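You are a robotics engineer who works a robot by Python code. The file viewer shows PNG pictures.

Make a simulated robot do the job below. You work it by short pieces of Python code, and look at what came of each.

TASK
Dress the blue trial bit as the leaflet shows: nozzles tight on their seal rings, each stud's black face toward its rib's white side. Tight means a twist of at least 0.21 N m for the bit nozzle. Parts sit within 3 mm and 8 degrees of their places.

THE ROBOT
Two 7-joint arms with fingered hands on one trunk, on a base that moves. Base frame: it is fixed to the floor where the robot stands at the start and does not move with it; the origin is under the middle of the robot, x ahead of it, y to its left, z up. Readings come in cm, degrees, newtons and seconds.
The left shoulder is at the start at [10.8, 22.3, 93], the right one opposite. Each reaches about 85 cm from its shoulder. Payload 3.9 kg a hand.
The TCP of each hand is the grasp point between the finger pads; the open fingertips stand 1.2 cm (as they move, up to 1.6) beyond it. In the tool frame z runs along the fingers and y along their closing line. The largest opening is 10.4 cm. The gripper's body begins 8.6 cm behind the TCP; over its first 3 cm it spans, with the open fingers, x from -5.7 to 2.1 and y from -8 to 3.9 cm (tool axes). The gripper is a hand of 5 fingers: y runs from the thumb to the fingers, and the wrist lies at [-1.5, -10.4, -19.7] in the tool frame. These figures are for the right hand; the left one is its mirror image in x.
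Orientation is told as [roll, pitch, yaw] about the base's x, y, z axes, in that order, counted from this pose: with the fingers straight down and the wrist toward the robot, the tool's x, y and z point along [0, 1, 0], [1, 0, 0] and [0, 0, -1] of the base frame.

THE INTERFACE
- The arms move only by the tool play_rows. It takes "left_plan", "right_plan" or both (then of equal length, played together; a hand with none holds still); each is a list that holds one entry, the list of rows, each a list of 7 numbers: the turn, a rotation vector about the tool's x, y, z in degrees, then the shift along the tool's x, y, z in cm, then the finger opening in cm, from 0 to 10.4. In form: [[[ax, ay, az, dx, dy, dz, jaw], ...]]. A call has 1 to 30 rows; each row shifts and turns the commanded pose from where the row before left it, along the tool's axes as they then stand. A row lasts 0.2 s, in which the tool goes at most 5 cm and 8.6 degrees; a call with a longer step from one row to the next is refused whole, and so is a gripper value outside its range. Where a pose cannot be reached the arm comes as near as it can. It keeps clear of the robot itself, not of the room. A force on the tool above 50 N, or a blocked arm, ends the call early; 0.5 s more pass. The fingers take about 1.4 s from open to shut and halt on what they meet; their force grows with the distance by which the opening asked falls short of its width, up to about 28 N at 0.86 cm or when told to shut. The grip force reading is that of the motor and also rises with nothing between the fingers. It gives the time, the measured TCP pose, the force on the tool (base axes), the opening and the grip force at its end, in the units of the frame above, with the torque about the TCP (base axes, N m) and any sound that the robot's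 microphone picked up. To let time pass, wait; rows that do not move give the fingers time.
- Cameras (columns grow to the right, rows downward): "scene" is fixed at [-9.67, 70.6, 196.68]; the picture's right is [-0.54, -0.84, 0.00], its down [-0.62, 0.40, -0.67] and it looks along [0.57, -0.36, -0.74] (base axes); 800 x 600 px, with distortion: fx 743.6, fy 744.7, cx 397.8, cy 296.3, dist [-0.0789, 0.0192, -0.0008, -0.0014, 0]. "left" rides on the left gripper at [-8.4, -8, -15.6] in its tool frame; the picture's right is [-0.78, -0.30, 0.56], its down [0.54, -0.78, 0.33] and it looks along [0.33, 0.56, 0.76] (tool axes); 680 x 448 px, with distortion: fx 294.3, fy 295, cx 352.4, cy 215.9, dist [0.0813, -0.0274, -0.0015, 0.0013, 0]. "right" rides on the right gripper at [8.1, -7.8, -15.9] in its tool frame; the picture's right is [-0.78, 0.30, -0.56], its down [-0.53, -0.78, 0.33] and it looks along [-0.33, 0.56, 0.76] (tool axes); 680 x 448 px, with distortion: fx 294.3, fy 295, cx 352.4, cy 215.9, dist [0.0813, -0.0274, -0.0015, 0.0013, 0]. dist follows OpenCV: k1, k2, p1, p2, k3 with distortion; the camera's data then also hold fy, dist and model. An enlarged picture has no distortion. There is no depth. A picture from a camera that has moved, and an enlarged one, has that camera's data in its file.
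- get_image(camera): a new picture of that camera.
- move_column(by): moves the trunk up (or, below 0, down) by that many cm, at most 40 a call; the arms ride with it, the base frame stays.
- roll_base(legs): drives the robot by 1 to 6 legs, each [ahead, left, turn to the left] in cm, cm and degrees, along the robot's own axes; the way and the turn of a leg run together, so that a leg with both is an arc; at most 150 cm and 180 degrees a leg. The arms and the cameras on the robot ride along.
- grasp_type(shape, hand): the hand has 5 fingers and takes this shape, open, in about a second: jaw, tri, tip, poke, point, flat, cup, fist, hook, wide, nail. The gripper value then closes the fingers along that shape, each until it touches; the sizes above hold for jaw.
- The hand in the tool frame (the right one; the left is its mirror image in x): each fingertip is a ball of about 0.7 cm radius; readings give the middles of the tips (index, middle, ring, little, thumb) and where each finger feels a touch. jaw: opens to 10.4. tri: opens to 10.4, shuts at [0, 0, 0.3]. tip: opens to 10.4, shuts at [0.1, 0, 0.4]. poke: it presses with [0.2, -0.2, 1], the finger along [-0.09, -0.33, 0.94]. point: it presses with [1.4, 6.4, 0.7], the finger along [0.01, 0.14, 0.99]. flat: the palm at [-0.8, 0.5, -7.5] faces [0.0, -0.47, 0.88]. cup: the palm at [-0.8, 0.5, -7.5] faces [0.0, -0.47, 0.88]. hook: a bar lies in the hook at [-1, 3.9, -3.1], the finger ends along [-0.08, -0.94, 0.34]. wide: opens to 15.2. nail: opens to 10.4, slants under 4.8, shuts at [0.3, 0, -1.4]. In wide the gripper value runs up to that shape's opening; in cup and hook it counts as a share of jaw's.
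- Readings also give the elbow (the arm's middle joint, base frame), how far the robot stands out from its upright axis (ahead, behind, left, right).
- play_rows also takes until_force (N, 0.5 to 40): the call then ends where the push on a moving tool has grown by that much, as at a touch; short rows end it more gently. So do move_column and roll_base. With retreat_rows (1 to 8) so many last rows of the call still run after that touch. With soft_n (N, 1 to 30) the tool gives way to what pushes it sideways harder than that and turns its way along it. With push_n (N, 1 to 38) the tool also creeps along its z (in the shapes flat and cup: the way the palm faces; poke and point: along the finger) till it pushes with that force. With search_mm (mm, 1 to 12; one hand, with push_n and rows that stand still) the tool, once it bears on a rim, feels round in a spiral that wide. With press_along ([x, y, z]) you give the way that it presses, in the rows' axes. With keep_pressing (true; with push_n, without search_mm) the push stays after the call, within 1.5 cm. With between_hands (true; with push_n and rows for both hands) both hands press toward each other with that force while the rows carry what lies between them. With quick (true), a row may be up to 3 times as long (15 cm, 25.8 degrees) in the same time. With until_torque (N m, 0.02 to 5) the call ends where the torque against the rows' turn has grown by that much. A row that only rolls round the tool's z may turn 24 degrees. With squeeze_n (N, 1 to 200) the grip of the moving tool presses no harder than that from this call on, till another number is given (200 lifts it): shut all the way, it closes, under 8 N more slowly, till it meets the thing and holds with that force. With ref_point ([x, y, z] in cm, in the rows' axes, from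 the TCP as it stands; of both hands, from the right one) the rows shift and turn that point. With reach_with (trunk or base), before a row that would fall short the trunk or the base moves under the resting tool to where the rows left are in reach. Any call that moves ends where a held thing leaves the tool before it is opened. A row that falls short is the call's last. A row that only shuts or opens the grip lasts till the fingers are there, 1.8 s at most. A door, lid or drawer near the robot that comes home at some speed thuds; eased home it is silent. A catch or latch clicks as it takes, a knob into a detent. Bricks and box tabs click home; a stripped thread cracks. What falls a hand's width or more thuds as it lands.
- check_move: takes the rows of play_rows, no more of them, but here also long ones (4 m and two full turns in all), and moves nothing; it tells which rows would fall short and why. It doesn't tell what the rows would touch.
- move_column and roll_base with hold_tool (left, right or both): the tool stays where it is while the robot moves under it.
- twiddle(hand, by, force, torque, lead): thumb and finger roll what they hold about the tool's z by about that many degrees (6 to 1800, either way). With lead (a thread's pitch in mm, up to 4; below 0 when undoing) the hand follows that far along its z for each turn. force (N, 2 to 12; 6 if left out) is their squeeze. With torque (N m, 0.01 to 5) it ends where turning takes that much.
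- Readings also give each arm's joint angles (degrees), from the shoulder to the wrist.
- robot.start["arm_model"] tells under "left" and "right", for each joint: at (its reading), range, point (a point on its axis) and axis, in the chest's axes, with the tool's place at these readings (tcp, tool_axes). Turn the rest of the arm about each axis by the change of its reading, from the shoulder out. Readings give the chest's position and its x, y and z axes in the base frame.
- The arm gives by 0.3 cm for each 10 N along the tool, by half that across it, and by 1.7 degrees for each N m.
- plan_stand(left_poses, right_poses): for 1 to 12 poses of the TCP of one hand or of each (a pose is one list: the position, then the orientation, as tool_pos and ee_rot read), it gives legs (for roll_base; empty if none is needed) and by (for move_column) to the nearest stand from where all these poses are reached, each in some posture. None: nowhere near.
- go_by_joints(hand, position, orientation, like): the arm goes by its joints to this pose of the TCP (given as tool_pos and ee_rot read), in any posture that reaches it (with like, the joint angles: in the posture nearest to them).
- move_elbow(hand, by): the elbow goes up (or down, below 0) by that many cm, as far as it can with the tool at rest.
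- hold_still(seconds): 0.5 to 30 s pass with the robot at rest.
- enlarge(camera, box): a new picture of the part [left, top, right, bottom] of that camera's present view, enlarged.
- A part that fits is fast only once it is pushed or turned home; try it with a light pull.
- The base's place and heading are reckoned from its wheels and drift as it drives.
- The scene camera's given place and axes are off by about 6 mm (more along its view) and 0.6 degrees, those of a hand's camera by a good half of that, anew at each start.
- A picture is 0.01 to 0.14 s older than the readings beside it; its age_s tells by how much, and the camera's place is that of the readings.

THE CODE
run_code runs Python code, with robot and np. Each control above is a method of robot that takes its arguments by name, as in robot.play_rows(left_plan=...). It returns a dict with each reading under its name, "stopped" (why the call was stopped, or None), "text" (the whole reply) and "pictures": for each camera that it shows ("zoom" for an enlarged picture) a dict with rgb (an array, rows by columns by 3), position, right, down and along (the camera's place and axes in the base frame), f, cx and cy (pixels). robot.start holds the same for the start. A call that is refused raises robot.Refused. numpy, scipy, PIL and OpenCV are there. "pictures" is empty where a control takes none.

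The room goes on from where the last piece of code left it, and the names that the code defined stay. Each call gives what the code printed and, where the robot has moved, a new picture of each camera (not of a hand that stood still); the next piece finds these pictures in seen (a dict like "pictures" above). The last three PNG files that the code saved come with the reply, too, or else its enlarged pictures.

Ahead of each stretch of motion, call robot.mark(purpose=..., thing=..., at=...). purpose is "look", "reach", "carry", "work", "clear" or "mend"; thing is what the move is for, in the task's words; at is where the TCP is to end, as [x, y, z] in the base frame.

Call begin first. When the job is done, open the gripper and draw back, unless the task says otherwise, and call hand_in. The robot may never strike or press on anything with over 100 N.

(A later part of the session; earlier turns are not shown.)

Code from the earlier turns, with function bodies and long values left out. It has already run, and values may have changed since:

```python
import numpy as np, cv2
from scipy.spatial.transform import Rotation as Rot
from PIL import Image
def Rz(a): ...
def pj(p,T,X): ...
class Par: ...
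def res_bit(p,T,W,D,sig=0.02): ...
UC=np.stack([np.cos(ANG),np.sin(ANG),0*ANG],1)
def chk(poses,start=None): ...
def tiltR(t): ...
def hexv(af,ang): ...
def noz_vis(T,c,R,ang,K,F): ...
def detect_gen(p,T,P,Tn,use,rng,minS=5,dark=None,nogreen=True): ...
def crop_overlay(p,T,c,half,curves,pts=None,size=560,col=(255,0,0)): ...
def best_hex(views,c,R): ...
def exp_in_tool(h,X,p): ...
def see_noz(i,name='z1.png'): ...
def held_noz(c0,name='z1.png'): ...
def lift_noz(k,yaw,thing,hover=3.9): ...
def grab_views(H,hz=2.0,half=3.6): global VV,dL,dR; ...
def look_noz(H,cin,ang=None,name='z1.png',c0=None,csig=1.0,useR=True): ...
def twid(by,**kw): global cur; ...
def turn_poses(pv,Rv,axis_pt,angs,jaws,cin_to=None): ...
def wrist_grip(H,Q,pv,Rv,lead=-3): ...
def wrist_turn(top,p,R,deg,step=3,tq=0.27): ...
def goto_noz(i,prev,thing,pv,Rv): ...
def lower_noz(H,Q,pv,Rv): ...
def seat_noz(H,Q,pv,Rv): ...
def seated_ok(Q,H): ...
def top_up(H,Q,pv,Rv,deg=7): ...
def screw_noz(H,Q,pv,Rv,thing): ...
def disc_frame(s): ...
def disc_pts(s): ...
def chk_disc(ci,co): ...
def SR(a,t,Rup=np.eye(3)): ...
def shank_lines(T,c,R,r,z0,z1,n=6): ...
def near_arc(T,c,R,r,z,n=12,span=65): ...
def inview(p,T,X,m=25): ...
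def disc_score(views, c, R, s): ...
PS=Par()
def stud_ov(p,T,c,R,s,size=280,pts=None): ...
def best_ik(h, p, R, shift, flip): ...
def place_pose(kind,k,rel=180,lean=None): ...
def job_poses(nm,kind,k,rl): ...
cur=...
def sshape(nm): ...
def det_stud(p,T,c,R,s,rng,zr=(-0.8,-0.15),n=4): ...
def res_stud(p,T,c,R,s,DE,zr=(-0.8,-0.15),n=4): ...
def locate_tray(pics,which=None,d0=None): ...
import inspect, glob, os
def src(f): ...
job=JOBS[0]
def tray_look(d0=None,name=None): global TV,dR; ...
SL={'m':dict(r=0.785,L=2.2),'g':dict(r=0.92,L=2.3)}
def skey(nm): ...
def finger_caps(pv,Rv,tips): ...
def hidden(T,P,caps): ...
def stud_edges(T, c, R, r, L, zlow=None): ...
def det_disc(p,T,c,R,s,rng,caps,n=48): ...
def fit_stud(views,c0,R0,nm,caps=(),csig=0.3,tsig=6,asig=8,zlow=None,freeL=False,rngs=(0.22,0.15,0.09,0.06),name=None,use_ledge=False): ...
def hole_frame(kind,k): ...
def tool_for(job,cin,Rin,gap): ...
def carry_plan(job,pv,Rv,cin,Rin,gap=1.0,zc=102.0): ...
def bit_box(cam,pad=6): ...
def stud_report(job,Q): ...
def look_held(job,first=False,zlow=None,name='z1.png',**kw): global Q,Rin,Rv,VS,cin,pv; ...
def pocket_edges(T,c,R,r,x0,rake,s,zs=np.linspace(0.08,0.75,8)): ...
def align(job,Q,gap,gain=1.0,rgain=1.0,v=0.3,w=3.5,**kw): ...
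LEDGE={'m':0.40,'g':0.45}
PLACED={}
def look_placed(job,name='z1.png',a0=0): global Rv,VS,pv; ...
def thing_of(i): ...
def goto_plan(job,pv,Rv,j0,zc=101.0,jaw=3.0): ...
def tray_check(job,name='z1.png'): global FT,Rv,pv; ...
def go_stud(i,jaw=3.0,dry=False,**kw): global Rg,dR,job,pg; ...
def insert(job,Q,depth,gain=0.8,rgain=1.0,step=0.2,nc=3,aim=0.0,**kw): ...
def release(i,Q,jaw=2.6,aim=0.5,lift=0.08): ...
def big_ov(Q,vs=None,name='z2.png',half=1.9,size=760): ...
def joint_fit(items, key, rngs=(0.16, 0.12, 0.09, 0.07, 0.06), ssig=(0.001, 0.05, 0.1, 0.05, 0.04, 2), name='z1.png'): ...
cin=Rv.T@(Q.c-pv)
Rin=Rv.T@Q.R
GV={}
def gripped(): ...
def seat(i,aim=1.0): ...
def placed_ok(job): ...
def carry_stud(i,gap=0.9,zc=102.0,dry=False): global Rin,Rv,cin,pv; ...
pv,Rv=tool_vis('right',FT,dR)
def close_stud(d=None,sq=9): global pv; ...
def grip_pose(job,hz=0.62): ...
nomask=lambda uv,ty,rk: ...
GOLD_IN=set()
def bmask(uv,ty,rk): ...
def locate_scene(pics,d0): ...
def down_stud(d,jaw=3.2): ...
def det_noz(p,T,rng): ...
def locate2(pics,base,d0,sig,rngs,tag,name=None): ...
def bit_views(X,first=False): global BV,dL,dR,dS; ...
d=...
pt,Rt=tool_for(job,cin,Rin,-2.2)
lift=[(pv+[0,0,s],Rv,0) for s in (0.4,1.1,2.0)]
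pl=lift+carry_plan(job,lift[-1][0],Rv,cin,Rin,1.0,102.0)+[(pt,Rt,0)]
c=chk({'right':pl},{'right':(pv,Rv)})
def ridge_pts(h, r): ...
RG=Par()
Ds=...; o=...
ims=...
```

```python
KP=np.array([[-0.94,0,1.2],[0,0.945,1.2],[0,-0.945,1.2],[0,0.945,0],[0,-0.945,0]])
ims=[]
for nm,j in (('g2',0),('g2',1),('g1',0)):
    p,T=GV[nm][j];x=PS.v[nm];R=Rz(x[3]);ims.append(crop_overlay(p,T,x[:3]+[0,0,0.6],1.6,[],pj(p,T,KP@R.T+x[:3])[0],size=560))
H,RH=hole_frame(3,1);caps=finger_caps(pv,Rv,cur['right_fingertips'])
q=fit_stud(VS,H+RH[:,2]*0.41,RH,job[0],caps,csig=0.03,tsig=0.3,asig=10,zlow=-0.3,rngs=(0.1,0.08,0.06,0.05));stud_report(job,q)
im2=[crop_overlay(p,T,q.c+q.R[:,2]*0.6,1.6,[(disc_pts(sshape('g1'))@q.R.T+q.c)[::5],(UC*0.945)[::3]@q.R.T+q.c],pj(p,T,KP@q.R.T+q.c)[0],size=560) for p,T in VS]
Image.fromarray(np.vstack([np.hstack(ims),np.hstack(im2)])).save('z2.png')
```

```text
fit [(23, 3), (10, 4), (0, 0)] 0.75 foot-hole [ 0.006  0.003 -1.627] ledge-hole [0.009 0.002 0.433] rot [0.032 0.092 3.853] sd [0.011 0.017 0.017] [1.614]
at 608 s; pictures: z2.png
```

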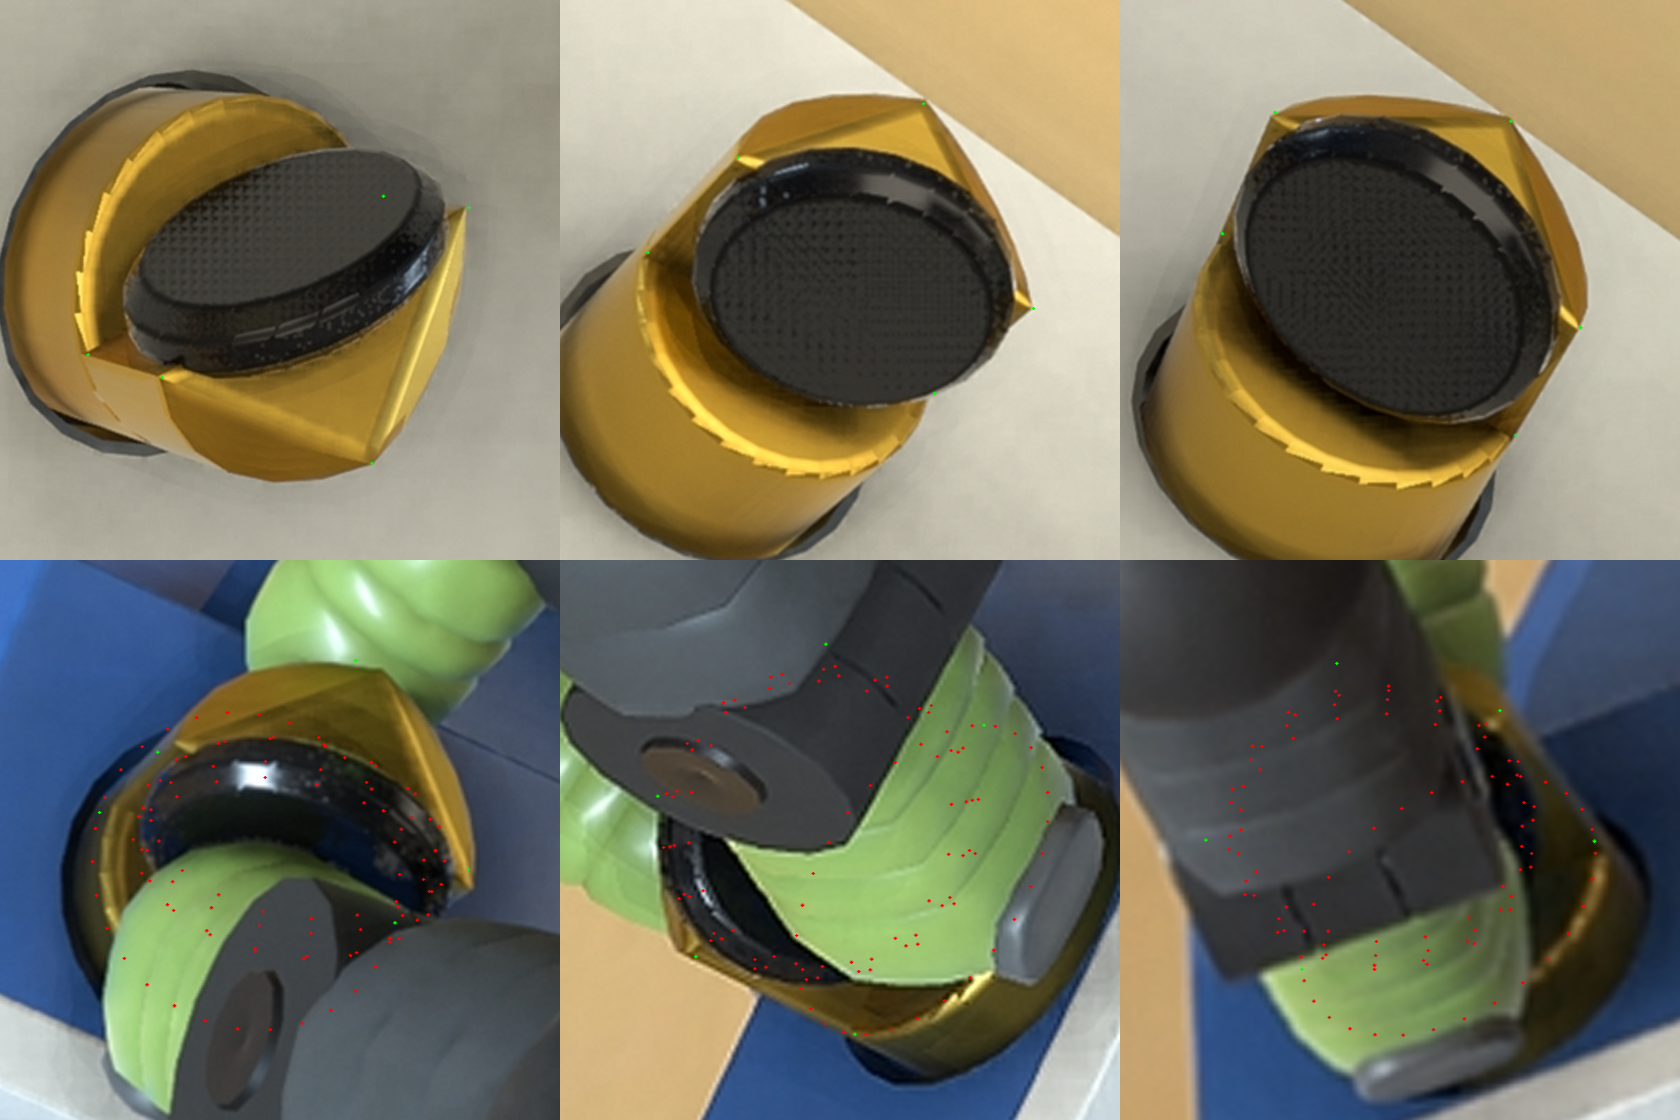

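```python
def crop_to_px(p,T,c,half,size,xy):
    u=pj(p,T,c)[0][0];s=p['f']/((c-T[1])@T[0][:,2])*half;sc=size/2/s;return (np.array(xy,float)-size/2)/sc+u
def kp_fit(obs,c0,R0,tsig=0.7):
    K=Par();K.add('c',c0,0.15);K.add('a',[0],20);K.add('t',[0,0],tsig)
    def f(v):
        R=R0@tiltR(v['t'])@Rz(v['a'][0]);r=[]
        for p,T,idx,uv in obs:
            a,z=pj(p,T,KP[idx]@R.T+v['c']);r.append(((a-uv)*z[:,None]/p['f']/0.02).ravel())
        return np.concatenate(r)
    o=K.solve(f);return K,o
p,T=VS[0];cc=q.c+q.R[:,2]*0.6;print(pj(p,T,KP@q.R.T+q.c)[0],crop_to_px(p,T,cc,1.6,560,[[356,101],[158,192],[470,311]]))
uv=crop_to_px(p,T,cc,1.6,560,[[381,109],[470,330],[176,186],[112,243]])
K,o=kp_fit([(p,T,[0,1,2,4],uv)],H+RH[:,2]*0.41,RH);print(RH.T@(K.v['c']-H),K.v['a'],K.sd['a'],K.v['t'],np.round(o.fun,1))
```

```text
[[430.749 176.998]
 [473.276 256.106]
 [355.683 211.644]
 [445.628 276.357]
 [333.606 234.531]] [[431.04  177.269]
 [355.974 211.768]
 [474.259 256.884]]
[0.007 0.066 0.416] [-1.494] [0.748] [-0.321  0.141] [-0.5  0.9  0.8 -0.2 -0.7 -0.8  0.4  0.  -0.2 -0.3  0.2 -0.1 -0.5  0.2]
at 608 s; pictures: none, as the robot has not moved
```

```python
Q=q;Q.c=K.v['c'];Q.R=RH@Rz(K.v['a'][0]);LEDGE['g']=0.41
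Q=release(9,Q,aim=0.5,jaw=3.0);os.remove('loc.png')
def kp_ov(Q,vs,name='z2.png',sc=1.0):
    im=[crop_overlay(p,T,Q.c+Q.R[:,2]*0.6,1.6,[(UC*SL[skey(job[0])]['r'])[::3]@Q.R.T+Q.c],pj(p,T,(KP*sc)@Q.R.T+Q.c)[0],size=560) for p,T in vs];Image.fromarray(np.hstack(im)).save(name)
kp_ov(Q,VS)
```

```text
t=609.7 stopped=None
 right pos [79.79, 23.06, 97.72] rot [-10.6, 3.1, -27.1] F [0.0, 0.0, -0.2] T [0.01, 0.03, -0.02] open 3.06 grip 0.0 q [99.7, -8.9, -97.7, 61.0, 71.6, -106.7, 105.6]
  >> right joints allow a turn about the tool's z of: [30.0, -160.0]
 locate right [-0.137  0.322 -0.011  0.203  0.412  0.272] [(38, 46), (5, 0)] 0.4
 locate left [ 0.024 -0.124 -0.042 -0.103  0.115  0.156] [(48, 84), (20, 21)] 0.37
 locate scene [ 0.     0.    -0.079 -0.005 -0.002  0.017] [(134, 92)] 0.25
 fit [(32, 11), (19, 17), (10, 22)] 0.69 foot-hole [ 0.053  0.02  -1.612] ledge-hole [ 0.055 -0.017  0.448] rot [1.035 0.02  3.006] sd [0.012 0.01  0.012] [1.292]
at 610 s; pictures: scene, right, z1.png, z2.png
```

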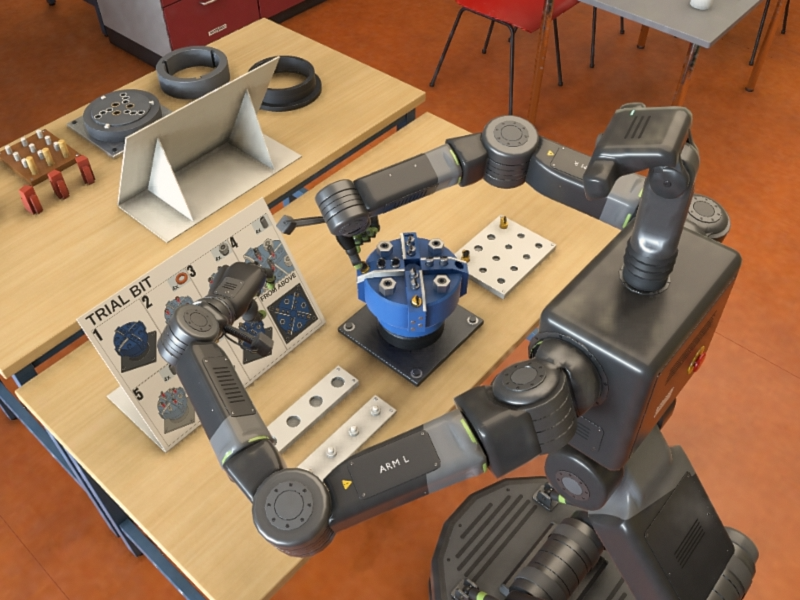

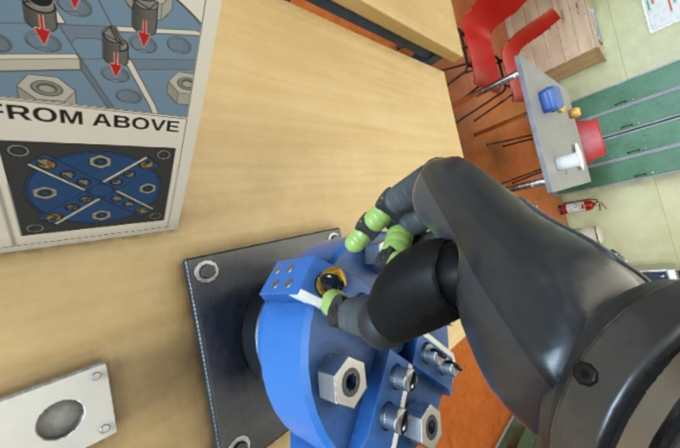

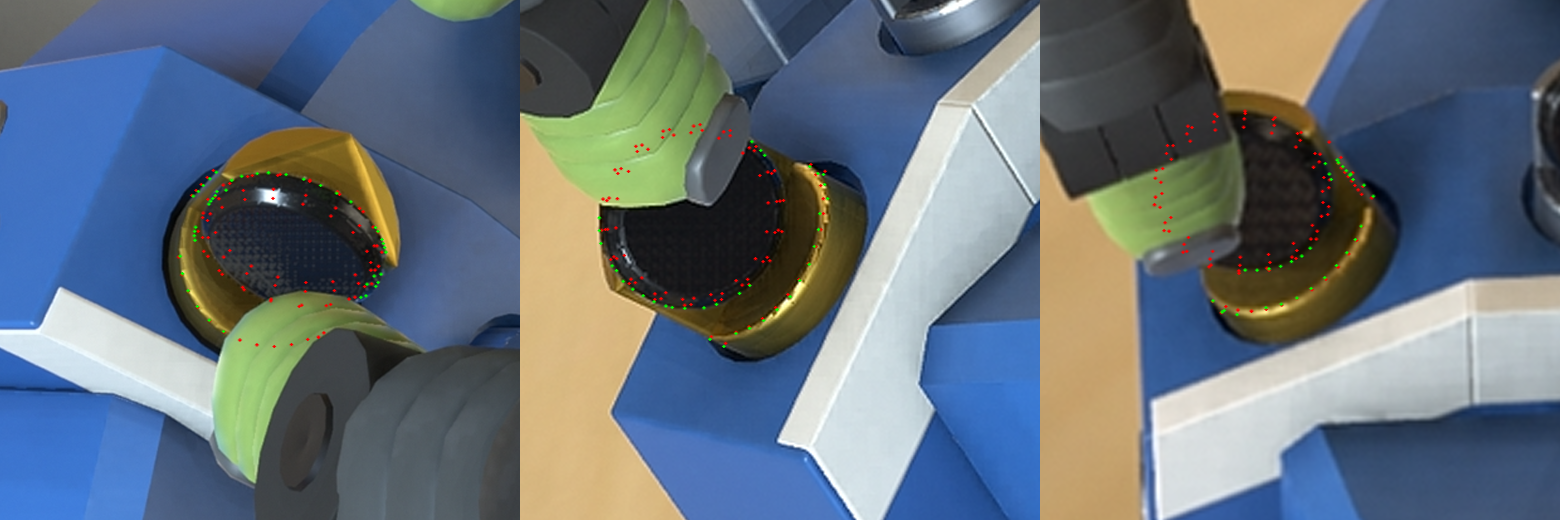

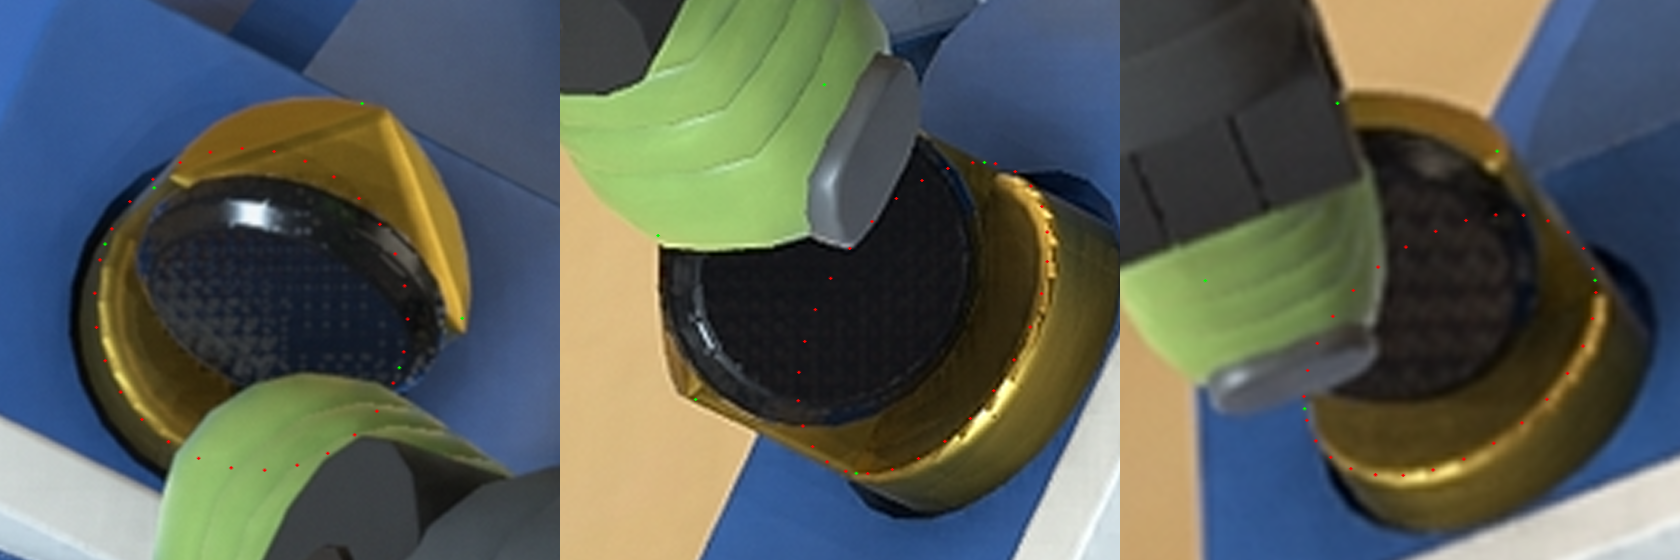

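```python
cc=Q.c+Q.R[:,2]*0.6
p,T=VS[0];uv=crop_to_px(p,T,cc,1.6,560,[[384,110],[464,333],[171,178],[115,237]])
p2,T2=VS[1];uv2=crop_to_px(p2,T2,cc,1.6,560,[[683-560,393],[993-560,172]])
p3,T3_=VS[2];uv3=crop_to_px(p3,T3_,cc,1.6,560,[[1506-1120,160],[1604-1120,294]])
K,o=kp_fit([(p,T,[0,1,2,4],uv)],H+RH[:,2]*0.41,RH);print(RH.T@(K.v['c']-H),K.v['a'],K.sd['a'],K.v['t'],np.round(o.fun,1))
K,o=kp_fit([(p,T,[0,1,2,4],uv),(p2,T2,[2,3],uv2),(p3,T3_,[1,3],uv3)],H+RH[:,2]*0.41,RH);print(RH.T@(K.v['c']-H),K.v['a'],K.sd['a'],K.v['t'],np.round(o.fun,1))
```

```text
[0.041 0.026 0.415] [-1.27] [0.732] [-0.02  -0.261] [-0.6  0.5  0.6 -0.  -0.4  0.2  0.3 -0.8 -0.3  0.   0.1 -0.1 -0.  -0.4]
[ 0.05  -0.008  0.437] [-1.555] [0.59] [-0.612 -0.328] [-1.1  0.2 -0.3 -0.1 -0.9 -0.6 -0.8 -1.7  1.1 -1.1  1.3 -2.4  0.3 -0.1 -1.2 -0.6 -0.2  0.3  0.1 -0.1 -0.9 -0.5]
at 610 s; pictures: none, as the robot has not moved
```

```python
GOLD_IN.add(1);PLACED[(3,1)]=(RH.T@(K.v['c']-H)-[0,0,2.06],np.r_[K.v['t'],K.v['a']])
d=go_stud(10,jaw=3.2,zc=101.5)
if d is not False: d=down_stud(d)
```

```text
('g3', 3, 3, 180) 19 every row is in reach
t=614.7 stopped=None
 right pos [88.8, -20.61, 81.49] rot [5.8, -0.3, 41.5] F [1.1, 0.4, 0.3] T [0.01, 0.03, 0.04] open 3.26 grip 0.0 q [80.9, 73.5, -101.9, 88.2, 106.9, -31.5, -21.1]
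  >> right joints allow a turn about the tool's z of: [0.0, -110.0]
 tray [-0.098 -0.008 -0.041  0.209 -0.205  0.11 ] 1 0.58
 seen [ 88.839 -20.604  81.653] [ 6.043 -0.447 41.696] to go [-0.339 -0.273  1.751] turn [ 0.396 -1.045  0.552] own fit [ 0.065 -0.001 -0.006] [-0.183] [(30, 22)]
t=615.8 stopped=None
 right pos [88.78, -20.87, 79.75] rot [5.8, -0.3, 41.5] F [0.4, -0.1, -0.3] T [-0.02, 0.02, -0.01] open 3.26 grip 0.1 q [78.1, 72.7, -101.7, 86.6, 108.7, -29.4, -23.8]
  >> right joints allow a turn about the tool's z of: [0.0, -100.0]
 tray [-0.01   0.007 -0.015  0.157 -0.098  0.096] 1 0.62
 seen [ 88.737 -20.909  79.76 ] [ 6.042 -0.527 41.504] to go [ 0.019  0.021 -0.112] turn [ 0.494 -1.043  0.368] own fit [ 0.012  0.002 -0.003] [1.149] [(35, 28)]
at 616 s; pictures: scene, right, z1.png
```

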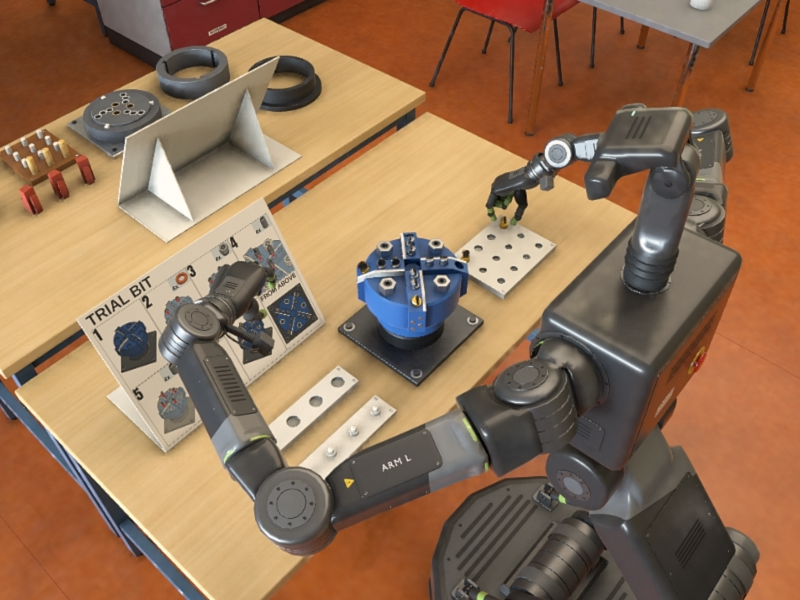

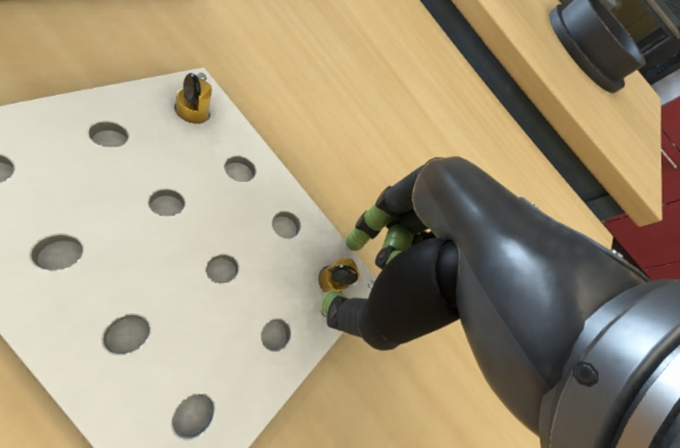

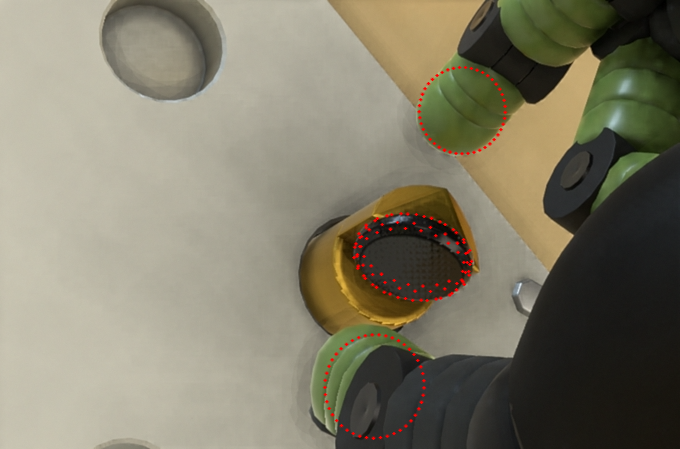

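```python
def carry_ok(i):
    carry_stud(i,gap=1.0,dry=True)
    pt,Rt=tool_for(job,cin,Rin,-2.2);lift=[(pv+[0,0,s],Rv,0) for s in (0.4,1.1,2.0)]
    pl=lift+carry_plan(job,lift[-1][0],Rv,cin,Rin,1.0,102.0);print(np.round([p[0] for p in pl][2::2],1).tolist())
    c=chk({'right':pl+[(pt,Rt,0)]},{'right':(pv,Rv)});print(c);return c.startswith('every')
if carry_ok(10):
    r=close_stud(d,sq=10)
    assert gripped()
    print(carry_stud(10,gap=1.1));kp_ov(Q,VS)
```

```text
24 every row is in reach
[[88.7, -20.9, 81.8], [87.7, -19.7, 85.4], [85.8, -17.5, 90.6], [84.2, -15.6, 94.3], [82.2, -13.2, 98.6], [79.5, -10.1, 101.4], [76.6, -6.7, 102.3], [73.2, -2.6, 102.2], [69.8, 1.3, 102.1], [68.8, 4.0, 99.7], [69.2, 4.6, 98.2]]
every row is in reach
t=617.9 stopped=None
 right pos [88.91, -21.07, 79.75] rot [5.8, -0.3, 41.5] F [0.0, 0.8, -0.7] T [0.0, -0.02, -0.01] open 1.21 grip 9.7 q [78.1, 72.8, -101.6, 86.6, 108.6, -29.5, -23.7]
  >> right_touch: [[0.04, 0.66, 0.36], -, -, -, [-0.03, -0.65, 0.4]]
  >> right joints allow a turn about the tool's z of: [0.0, -100.0]
[[0.08, 1.0, 0.43], [-0.81, -0.37, -5.14], [-2.58, -0.72, -5.98], [-3.62, -0.81, -6.64], [0.02, -1.3, 0.2]]
24 every row is in reach
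t=623.8 stopped=None
 right pos [69.32, 4.84, 97.98] rot [-19.3, 2.2, 152.3] F [0.0, -0.1, -1.3] T [0.03, -0.01, -0.01] open 1.04 grip 10.4 q [90.8, 50.7, -85.0, 113.4, 120.7, -68.4, -85.1]
  >> right_touch: [[0.0, 0.6, 0.34], -, -, -, [0.01, -0.64, 0.41]]
  >> right joints allow a turn about the tool's z of: [90.0, -140.0]
[[0.1, 1.09, 0.42], [-0.81, -0.15, -5.88], [-2.58, -0.47, -6.49], [-3.75, -0.53, -7.09], [-0.02, -1.21, 0.27]]
 locate right [ 0.146 -0.085  0.213  0.103 -0.065  0.021] [(61, 64), (19, 19)] 0.48
 locate left [-0.023 -0.123 -0.026 -0.113  0.085  0.008] [(49, 89), (3, 31)] 0.31
 locate scene [ 0.     0.    -0.094 -0.005 -0.002  0.021] [(120, 92)] 0.24
 in tool [ 0.011 -0.33   1.158] moved [-0.062  0.066 -0.02 ] [-2.651  2.691 -5.346]
 fit [(29, 39), (7, 40), (0, 34)] 0.68 foot-hole [-0.306  0.2    0.953] ledge-hole [-0.221  0.316  3.008] rot [-3.324  2.216 -5.373] sd [0.004 0.006 0.005] [0.647]
(array([-0.306,  0.2  ,  0.953]), array([-3.324,  2.216, -5.373]))
at 624 s; pictures: scene, right, loc.png, z1.png, z2.png
```

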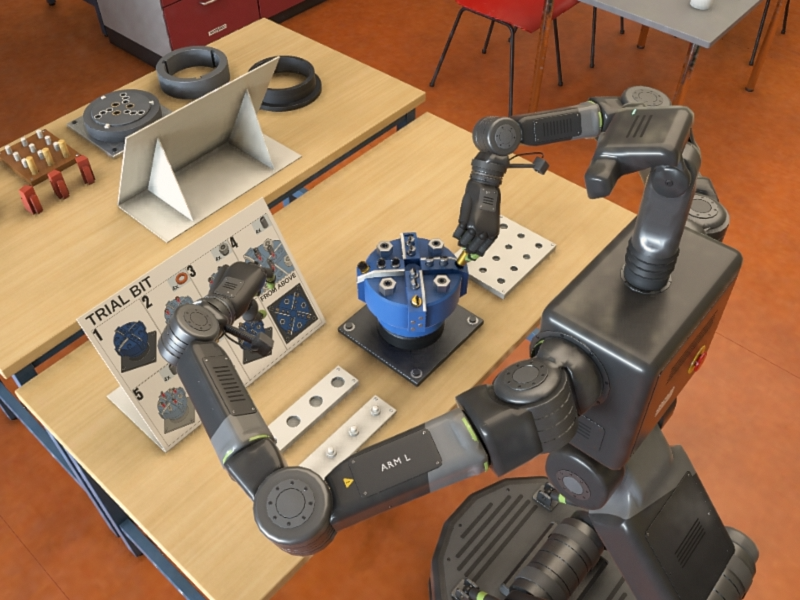

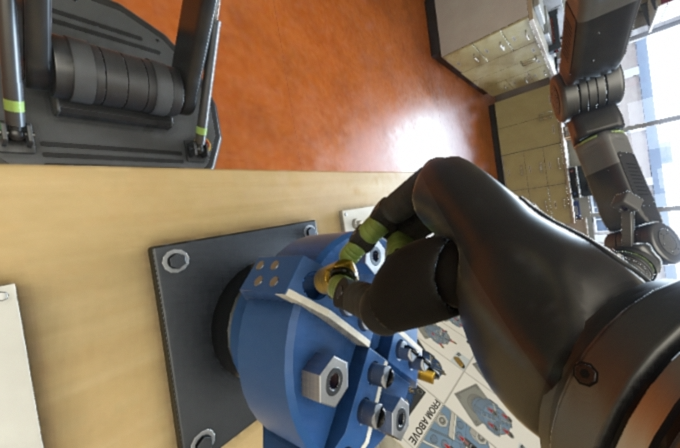

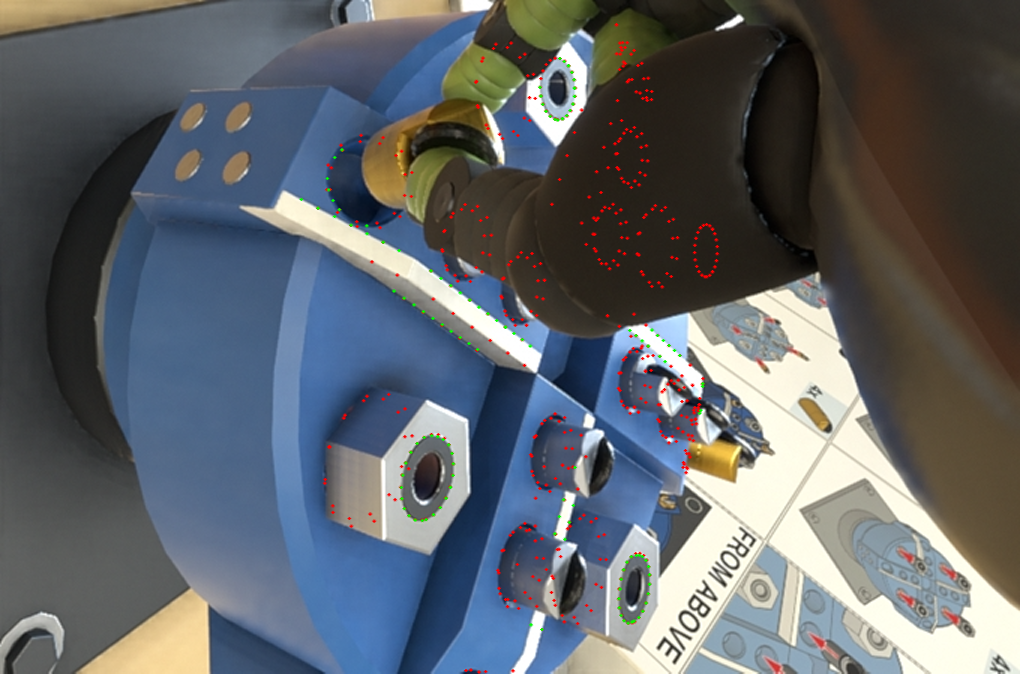

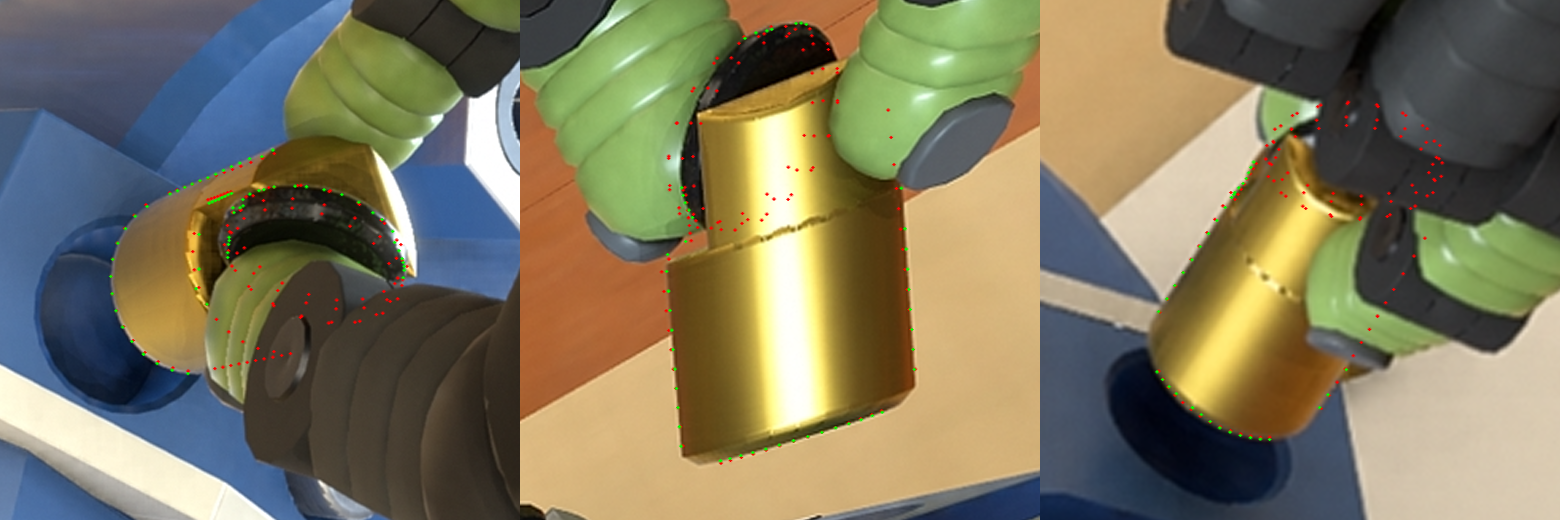

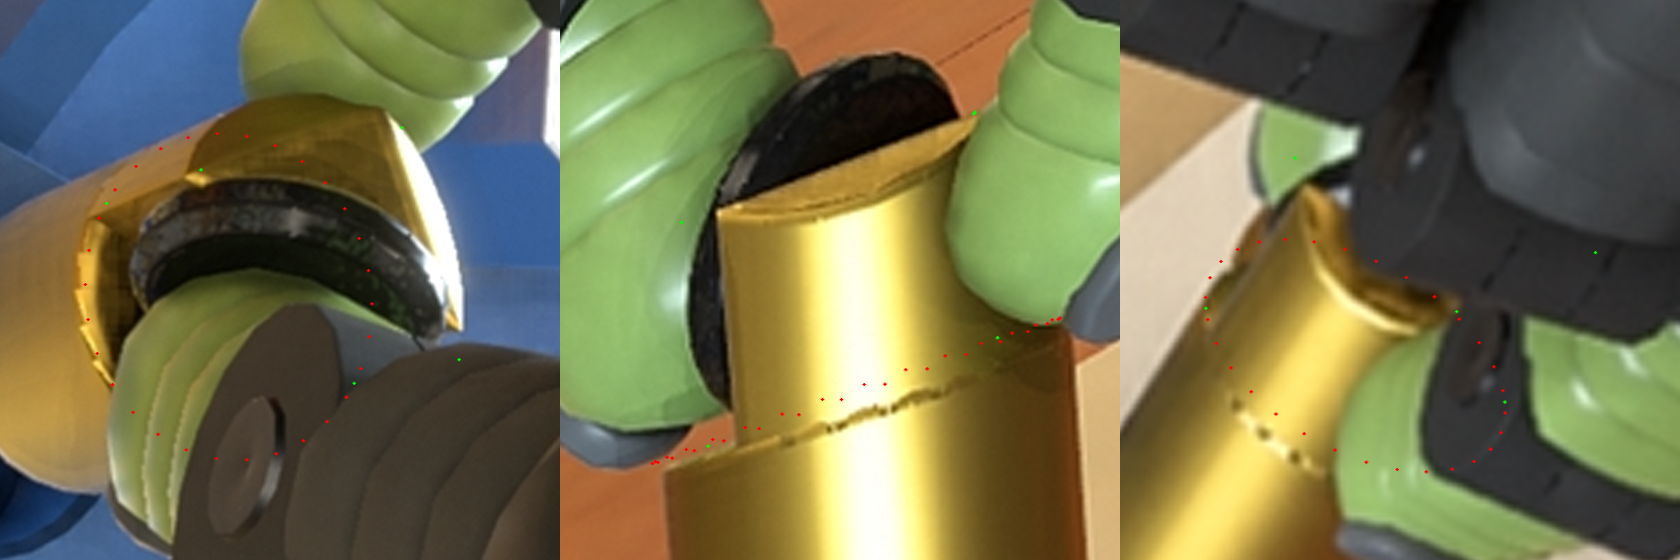

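```python
H,RH=hole_frame(3,3);cc=Q.c+Q.R[:,2]*0.6
p,T=VS[0];uv=crop_to_px(p,T,cc,1.6,560,[[385,108],[462,331],[186,178],[92,214]])
p2,T2=VS[1];print(pj(p2,T2,KP@Q.R.T+Q.c)[0],crop_to_px(p2,T2,cc,1.6,560,[[682-560,222],[708-560,446]]))
uv2=crop_to_px(p2,T2,cc,1.6,560,[[718-560,209],[737-560,443]])
K,o=kp_fit([(p,T,[0,1,2,4],uv),(p2,T2,[1,3],uv2)],Q.c,Q.R,tsig=2);print(K.v['c']-Q.c,K.v['a'],K.sd['a'],K.v['t'],np.round(o.fun,1))
R_=Q.R@tiltR(K.v['t'])@Rz(K.v['a'][0]);caps=finger_caps(pv,Rv,cur['right_fingertips'])
q=fit_stud(VS,K.v['c'],R_,job[0],caps,csig=0.03,asig=1,rngs=(0.09,0.07,0.06,0.05),freeL=True,name='z1.png');stud_report(job,q);print(q.v['L']);kp_ov(q,VS)
```

```text
[[398.088 101.493]
 [315.458 132.51 ]
 [397.664 101.987]
 [322.979 195.478]
 [404.385 165.027]] [[315.749 132.553]
 [323.065 195.585]]
[-0.042  0.006 -0.034] [7.177] [0.61] [ 0.587 -0.672] [-1.3 -0.4  0.1 -0.5  0.3 -0.2  0.5 -0.1 -1.   1.1 -0.1 -1.1 -0.3  0.  -0.2  0.4  0.3 -0.3]
 fit [(21, 39), (9, 43), (5, 31)] 0.41 foot-hole [-0.3    0.218  0.928] ledge-hole [-0.238  0.282  2.986] rot [-1.756  1.759  1.785] sd [0.004 0.009 0.009] [0.445]
[2.042]
at 624 s; pictures: z1.png, z2.png
```

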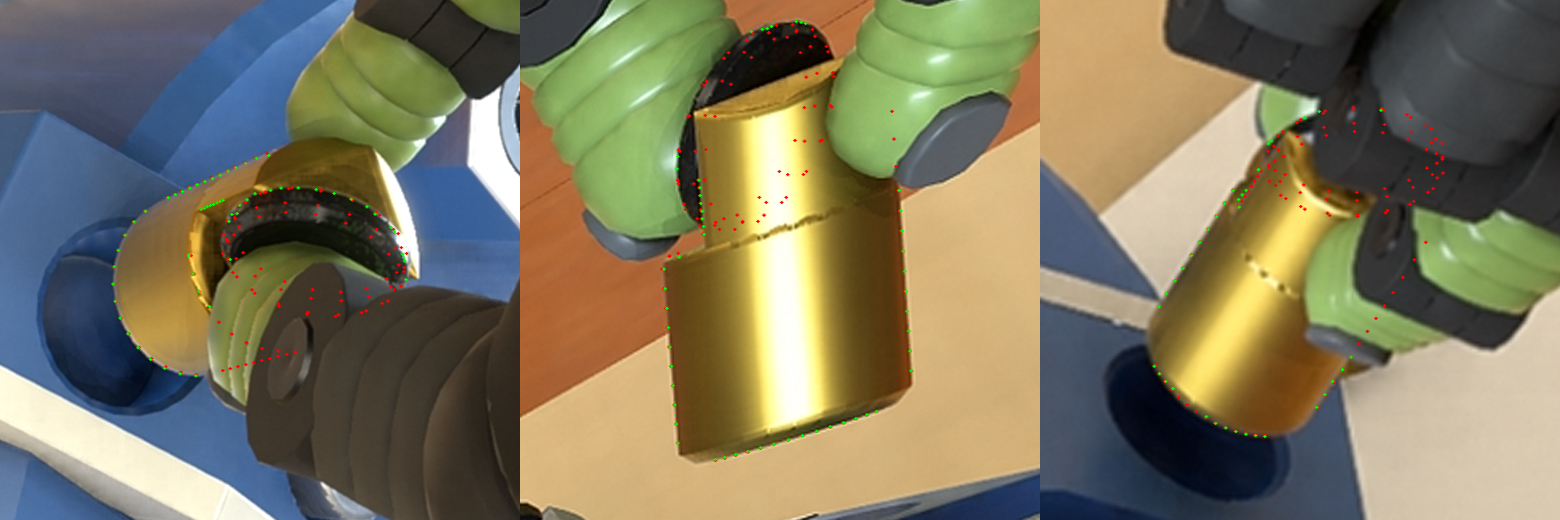

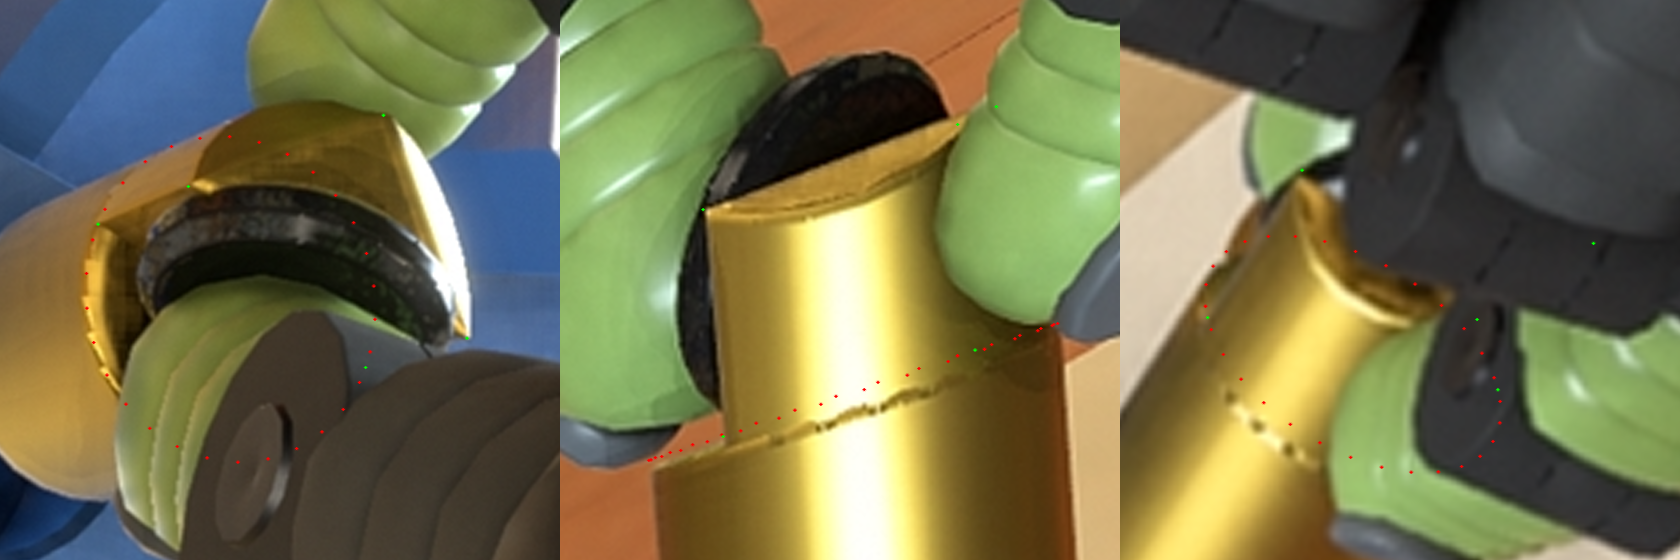

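```python
code=open('vlib9.py').read().replace("Q.ims=[]","Q.ims=[];Q.score=float(np.exp(-o.fun**2/0.5).sum())");open('vlib9.py','w').write(code);exec(code)
SL['g']['L']=2.05
_fit=fit_stud
def fit_stud(views,c0,R0,nm,caps=(),name=None,**kw):
    q=_fit(views,c0,R0,nm,caps,**kw);k2=dict(kw);k2['rngs']=(0.1,0.08,0.06,0.06);c=[q]
    for R_ in (R0,q.R@Rz(5),q.R@Rz(-5),q.R): c.append(_fit(views,q.c,R_,nm,caps,**k2))
    print('  starts',[(round(float(Rot.from_matrix(R0.T@x.R).as_rotvec(degrees=True)[2]),1),round(x.score)) for x in c]);q=max(c,key=lambda x:x.score)
    if name: Image.fromarray(np.hstack(q.ims)).save(name)
    return q
Q=q;cin=Rv.T@(Q.c-pv);Rin=Rv.T@Q.R
print(seat(10,aim=0.5));os.remove('loc.png');kp_ov(Q,VS)
```

```text
fit [(21, 39), (9, 43), (5, 31)] 0.41 foot-hole [-0.3    0.218  0.938] ledge-hole [-0.238  0.282  2.986] rot [-1.756  1.759  1.785] sd [0.004 0.009 0.009] [0.445]
t=624.8 stopped=None
 right pos [69.44, 4.7, 97.42] rot [-21.2, 2.8, 149.9] F [-0.3, 0.3, -0.8] T [-0.02, 0.03, 0.02] open 1.04 grip 9.9 q [89.7, 52.3, -85.2, 115.2, 118.2, -65.2, -84.2]
  >> right_touch: [[-0.04, 0.58, 0.42], -, -, -, [-0.04, -0.65, 0.38]]
  >> right joints allow a turn about the tool's z of: [90.0, -150.0]
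 locate right [ 0.081 -0.042  0.171  0.032 -0.083 -0.022] [(54, 57), (16, 13)] 0.55
 locate left [-0.032 -0.114 -0.021 -0.105  0.095  0.008] [(52, 92), (4, 31)] 0.32
 locate scene [-0.     0.    -0.107 -0.005 -0.002  0.023] [(118, 92)] 0.27
  starts [(-6.4, 79), (0.0, 107), (0.0, 106), (-6.4, 80), (-6.4, 80)]
 in tool [ 0.069 -0.332  1.165] moved [ 0.026 -0.02  -0.017] [-0.241 -0.053  0.039]
 fit [(20, 38), (8, 43), (1, 30)] 0.49 foot-hole [0.039 0.002 0.283] ledge-hole [0.047 0.009 2.333] rot [-0.19   0.213  0.101] sd [0.004 0.007 0.006] [0.495]
t=628.0 stopped=stopped in row 13 (right hand): the force on the tool changed by as much as was asked; the commanded pose now lies on the row's line, as far along as the tool got
 right pos [69.76, 5.36, 95.55] rot [-21.6, 3.3, 149.9] F [0.3, -1.4, 0.8] T [-0.02, 0.0, -0.03] open 1.04 grip 10.1 q [87.6, 51.1, -85.9, 114.4, 115.6, -63.5, -84.8]
  >> right_touch: [[0.0, 0.58, 0.41], -, -, -, [-0.08, -0.75, 0.43]]
  >> right joints allow a turn about the tool's z of: [90.0, -190.0]
  >> stopped in row 13 (right hand): the force on the tool changed by as much as was asked; the commanded pose now lies on the row's line, as far along as the tool got
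 locate right [ 0.134  0.128  0.419 -0.019  0.267  0.054] [(32, 46), (10, 0)] 0.62
 locate left [-0.028 -0.12  -0.031 -0.117  0.089  0.024] [(49, 88), (1, 24)] 0.27
 locate scene [-0.     0.    -0.115 -0.005 -0.003  0.026] [(111, 92)] 0.24
  starts [(-1.8, 43), (-2.0, 46), (-2.0, 46), (-3.5, 41), (-1.9, 46)]
 in tool [ 0.016 -0.27   1.266] moved [-0.052  0.062  0.1  ] [-1.315  0.722 -1.998]
 fit [(24, 16), (0, 5), (2, 7)] 0.49 foot-hole [-0.095  0.098 -1.941] ledge-hole [-0.069  0.127  0.109] rot [-0.836  0.692 -1.802] sd [0.011 0.024 0.016] [0.598]
(array([-0.095,  0.098, -1.941]), array([-0.836,  0.692, -1.802]))
at 628 s; pictures: scene, right, z1.png, z2.png
```

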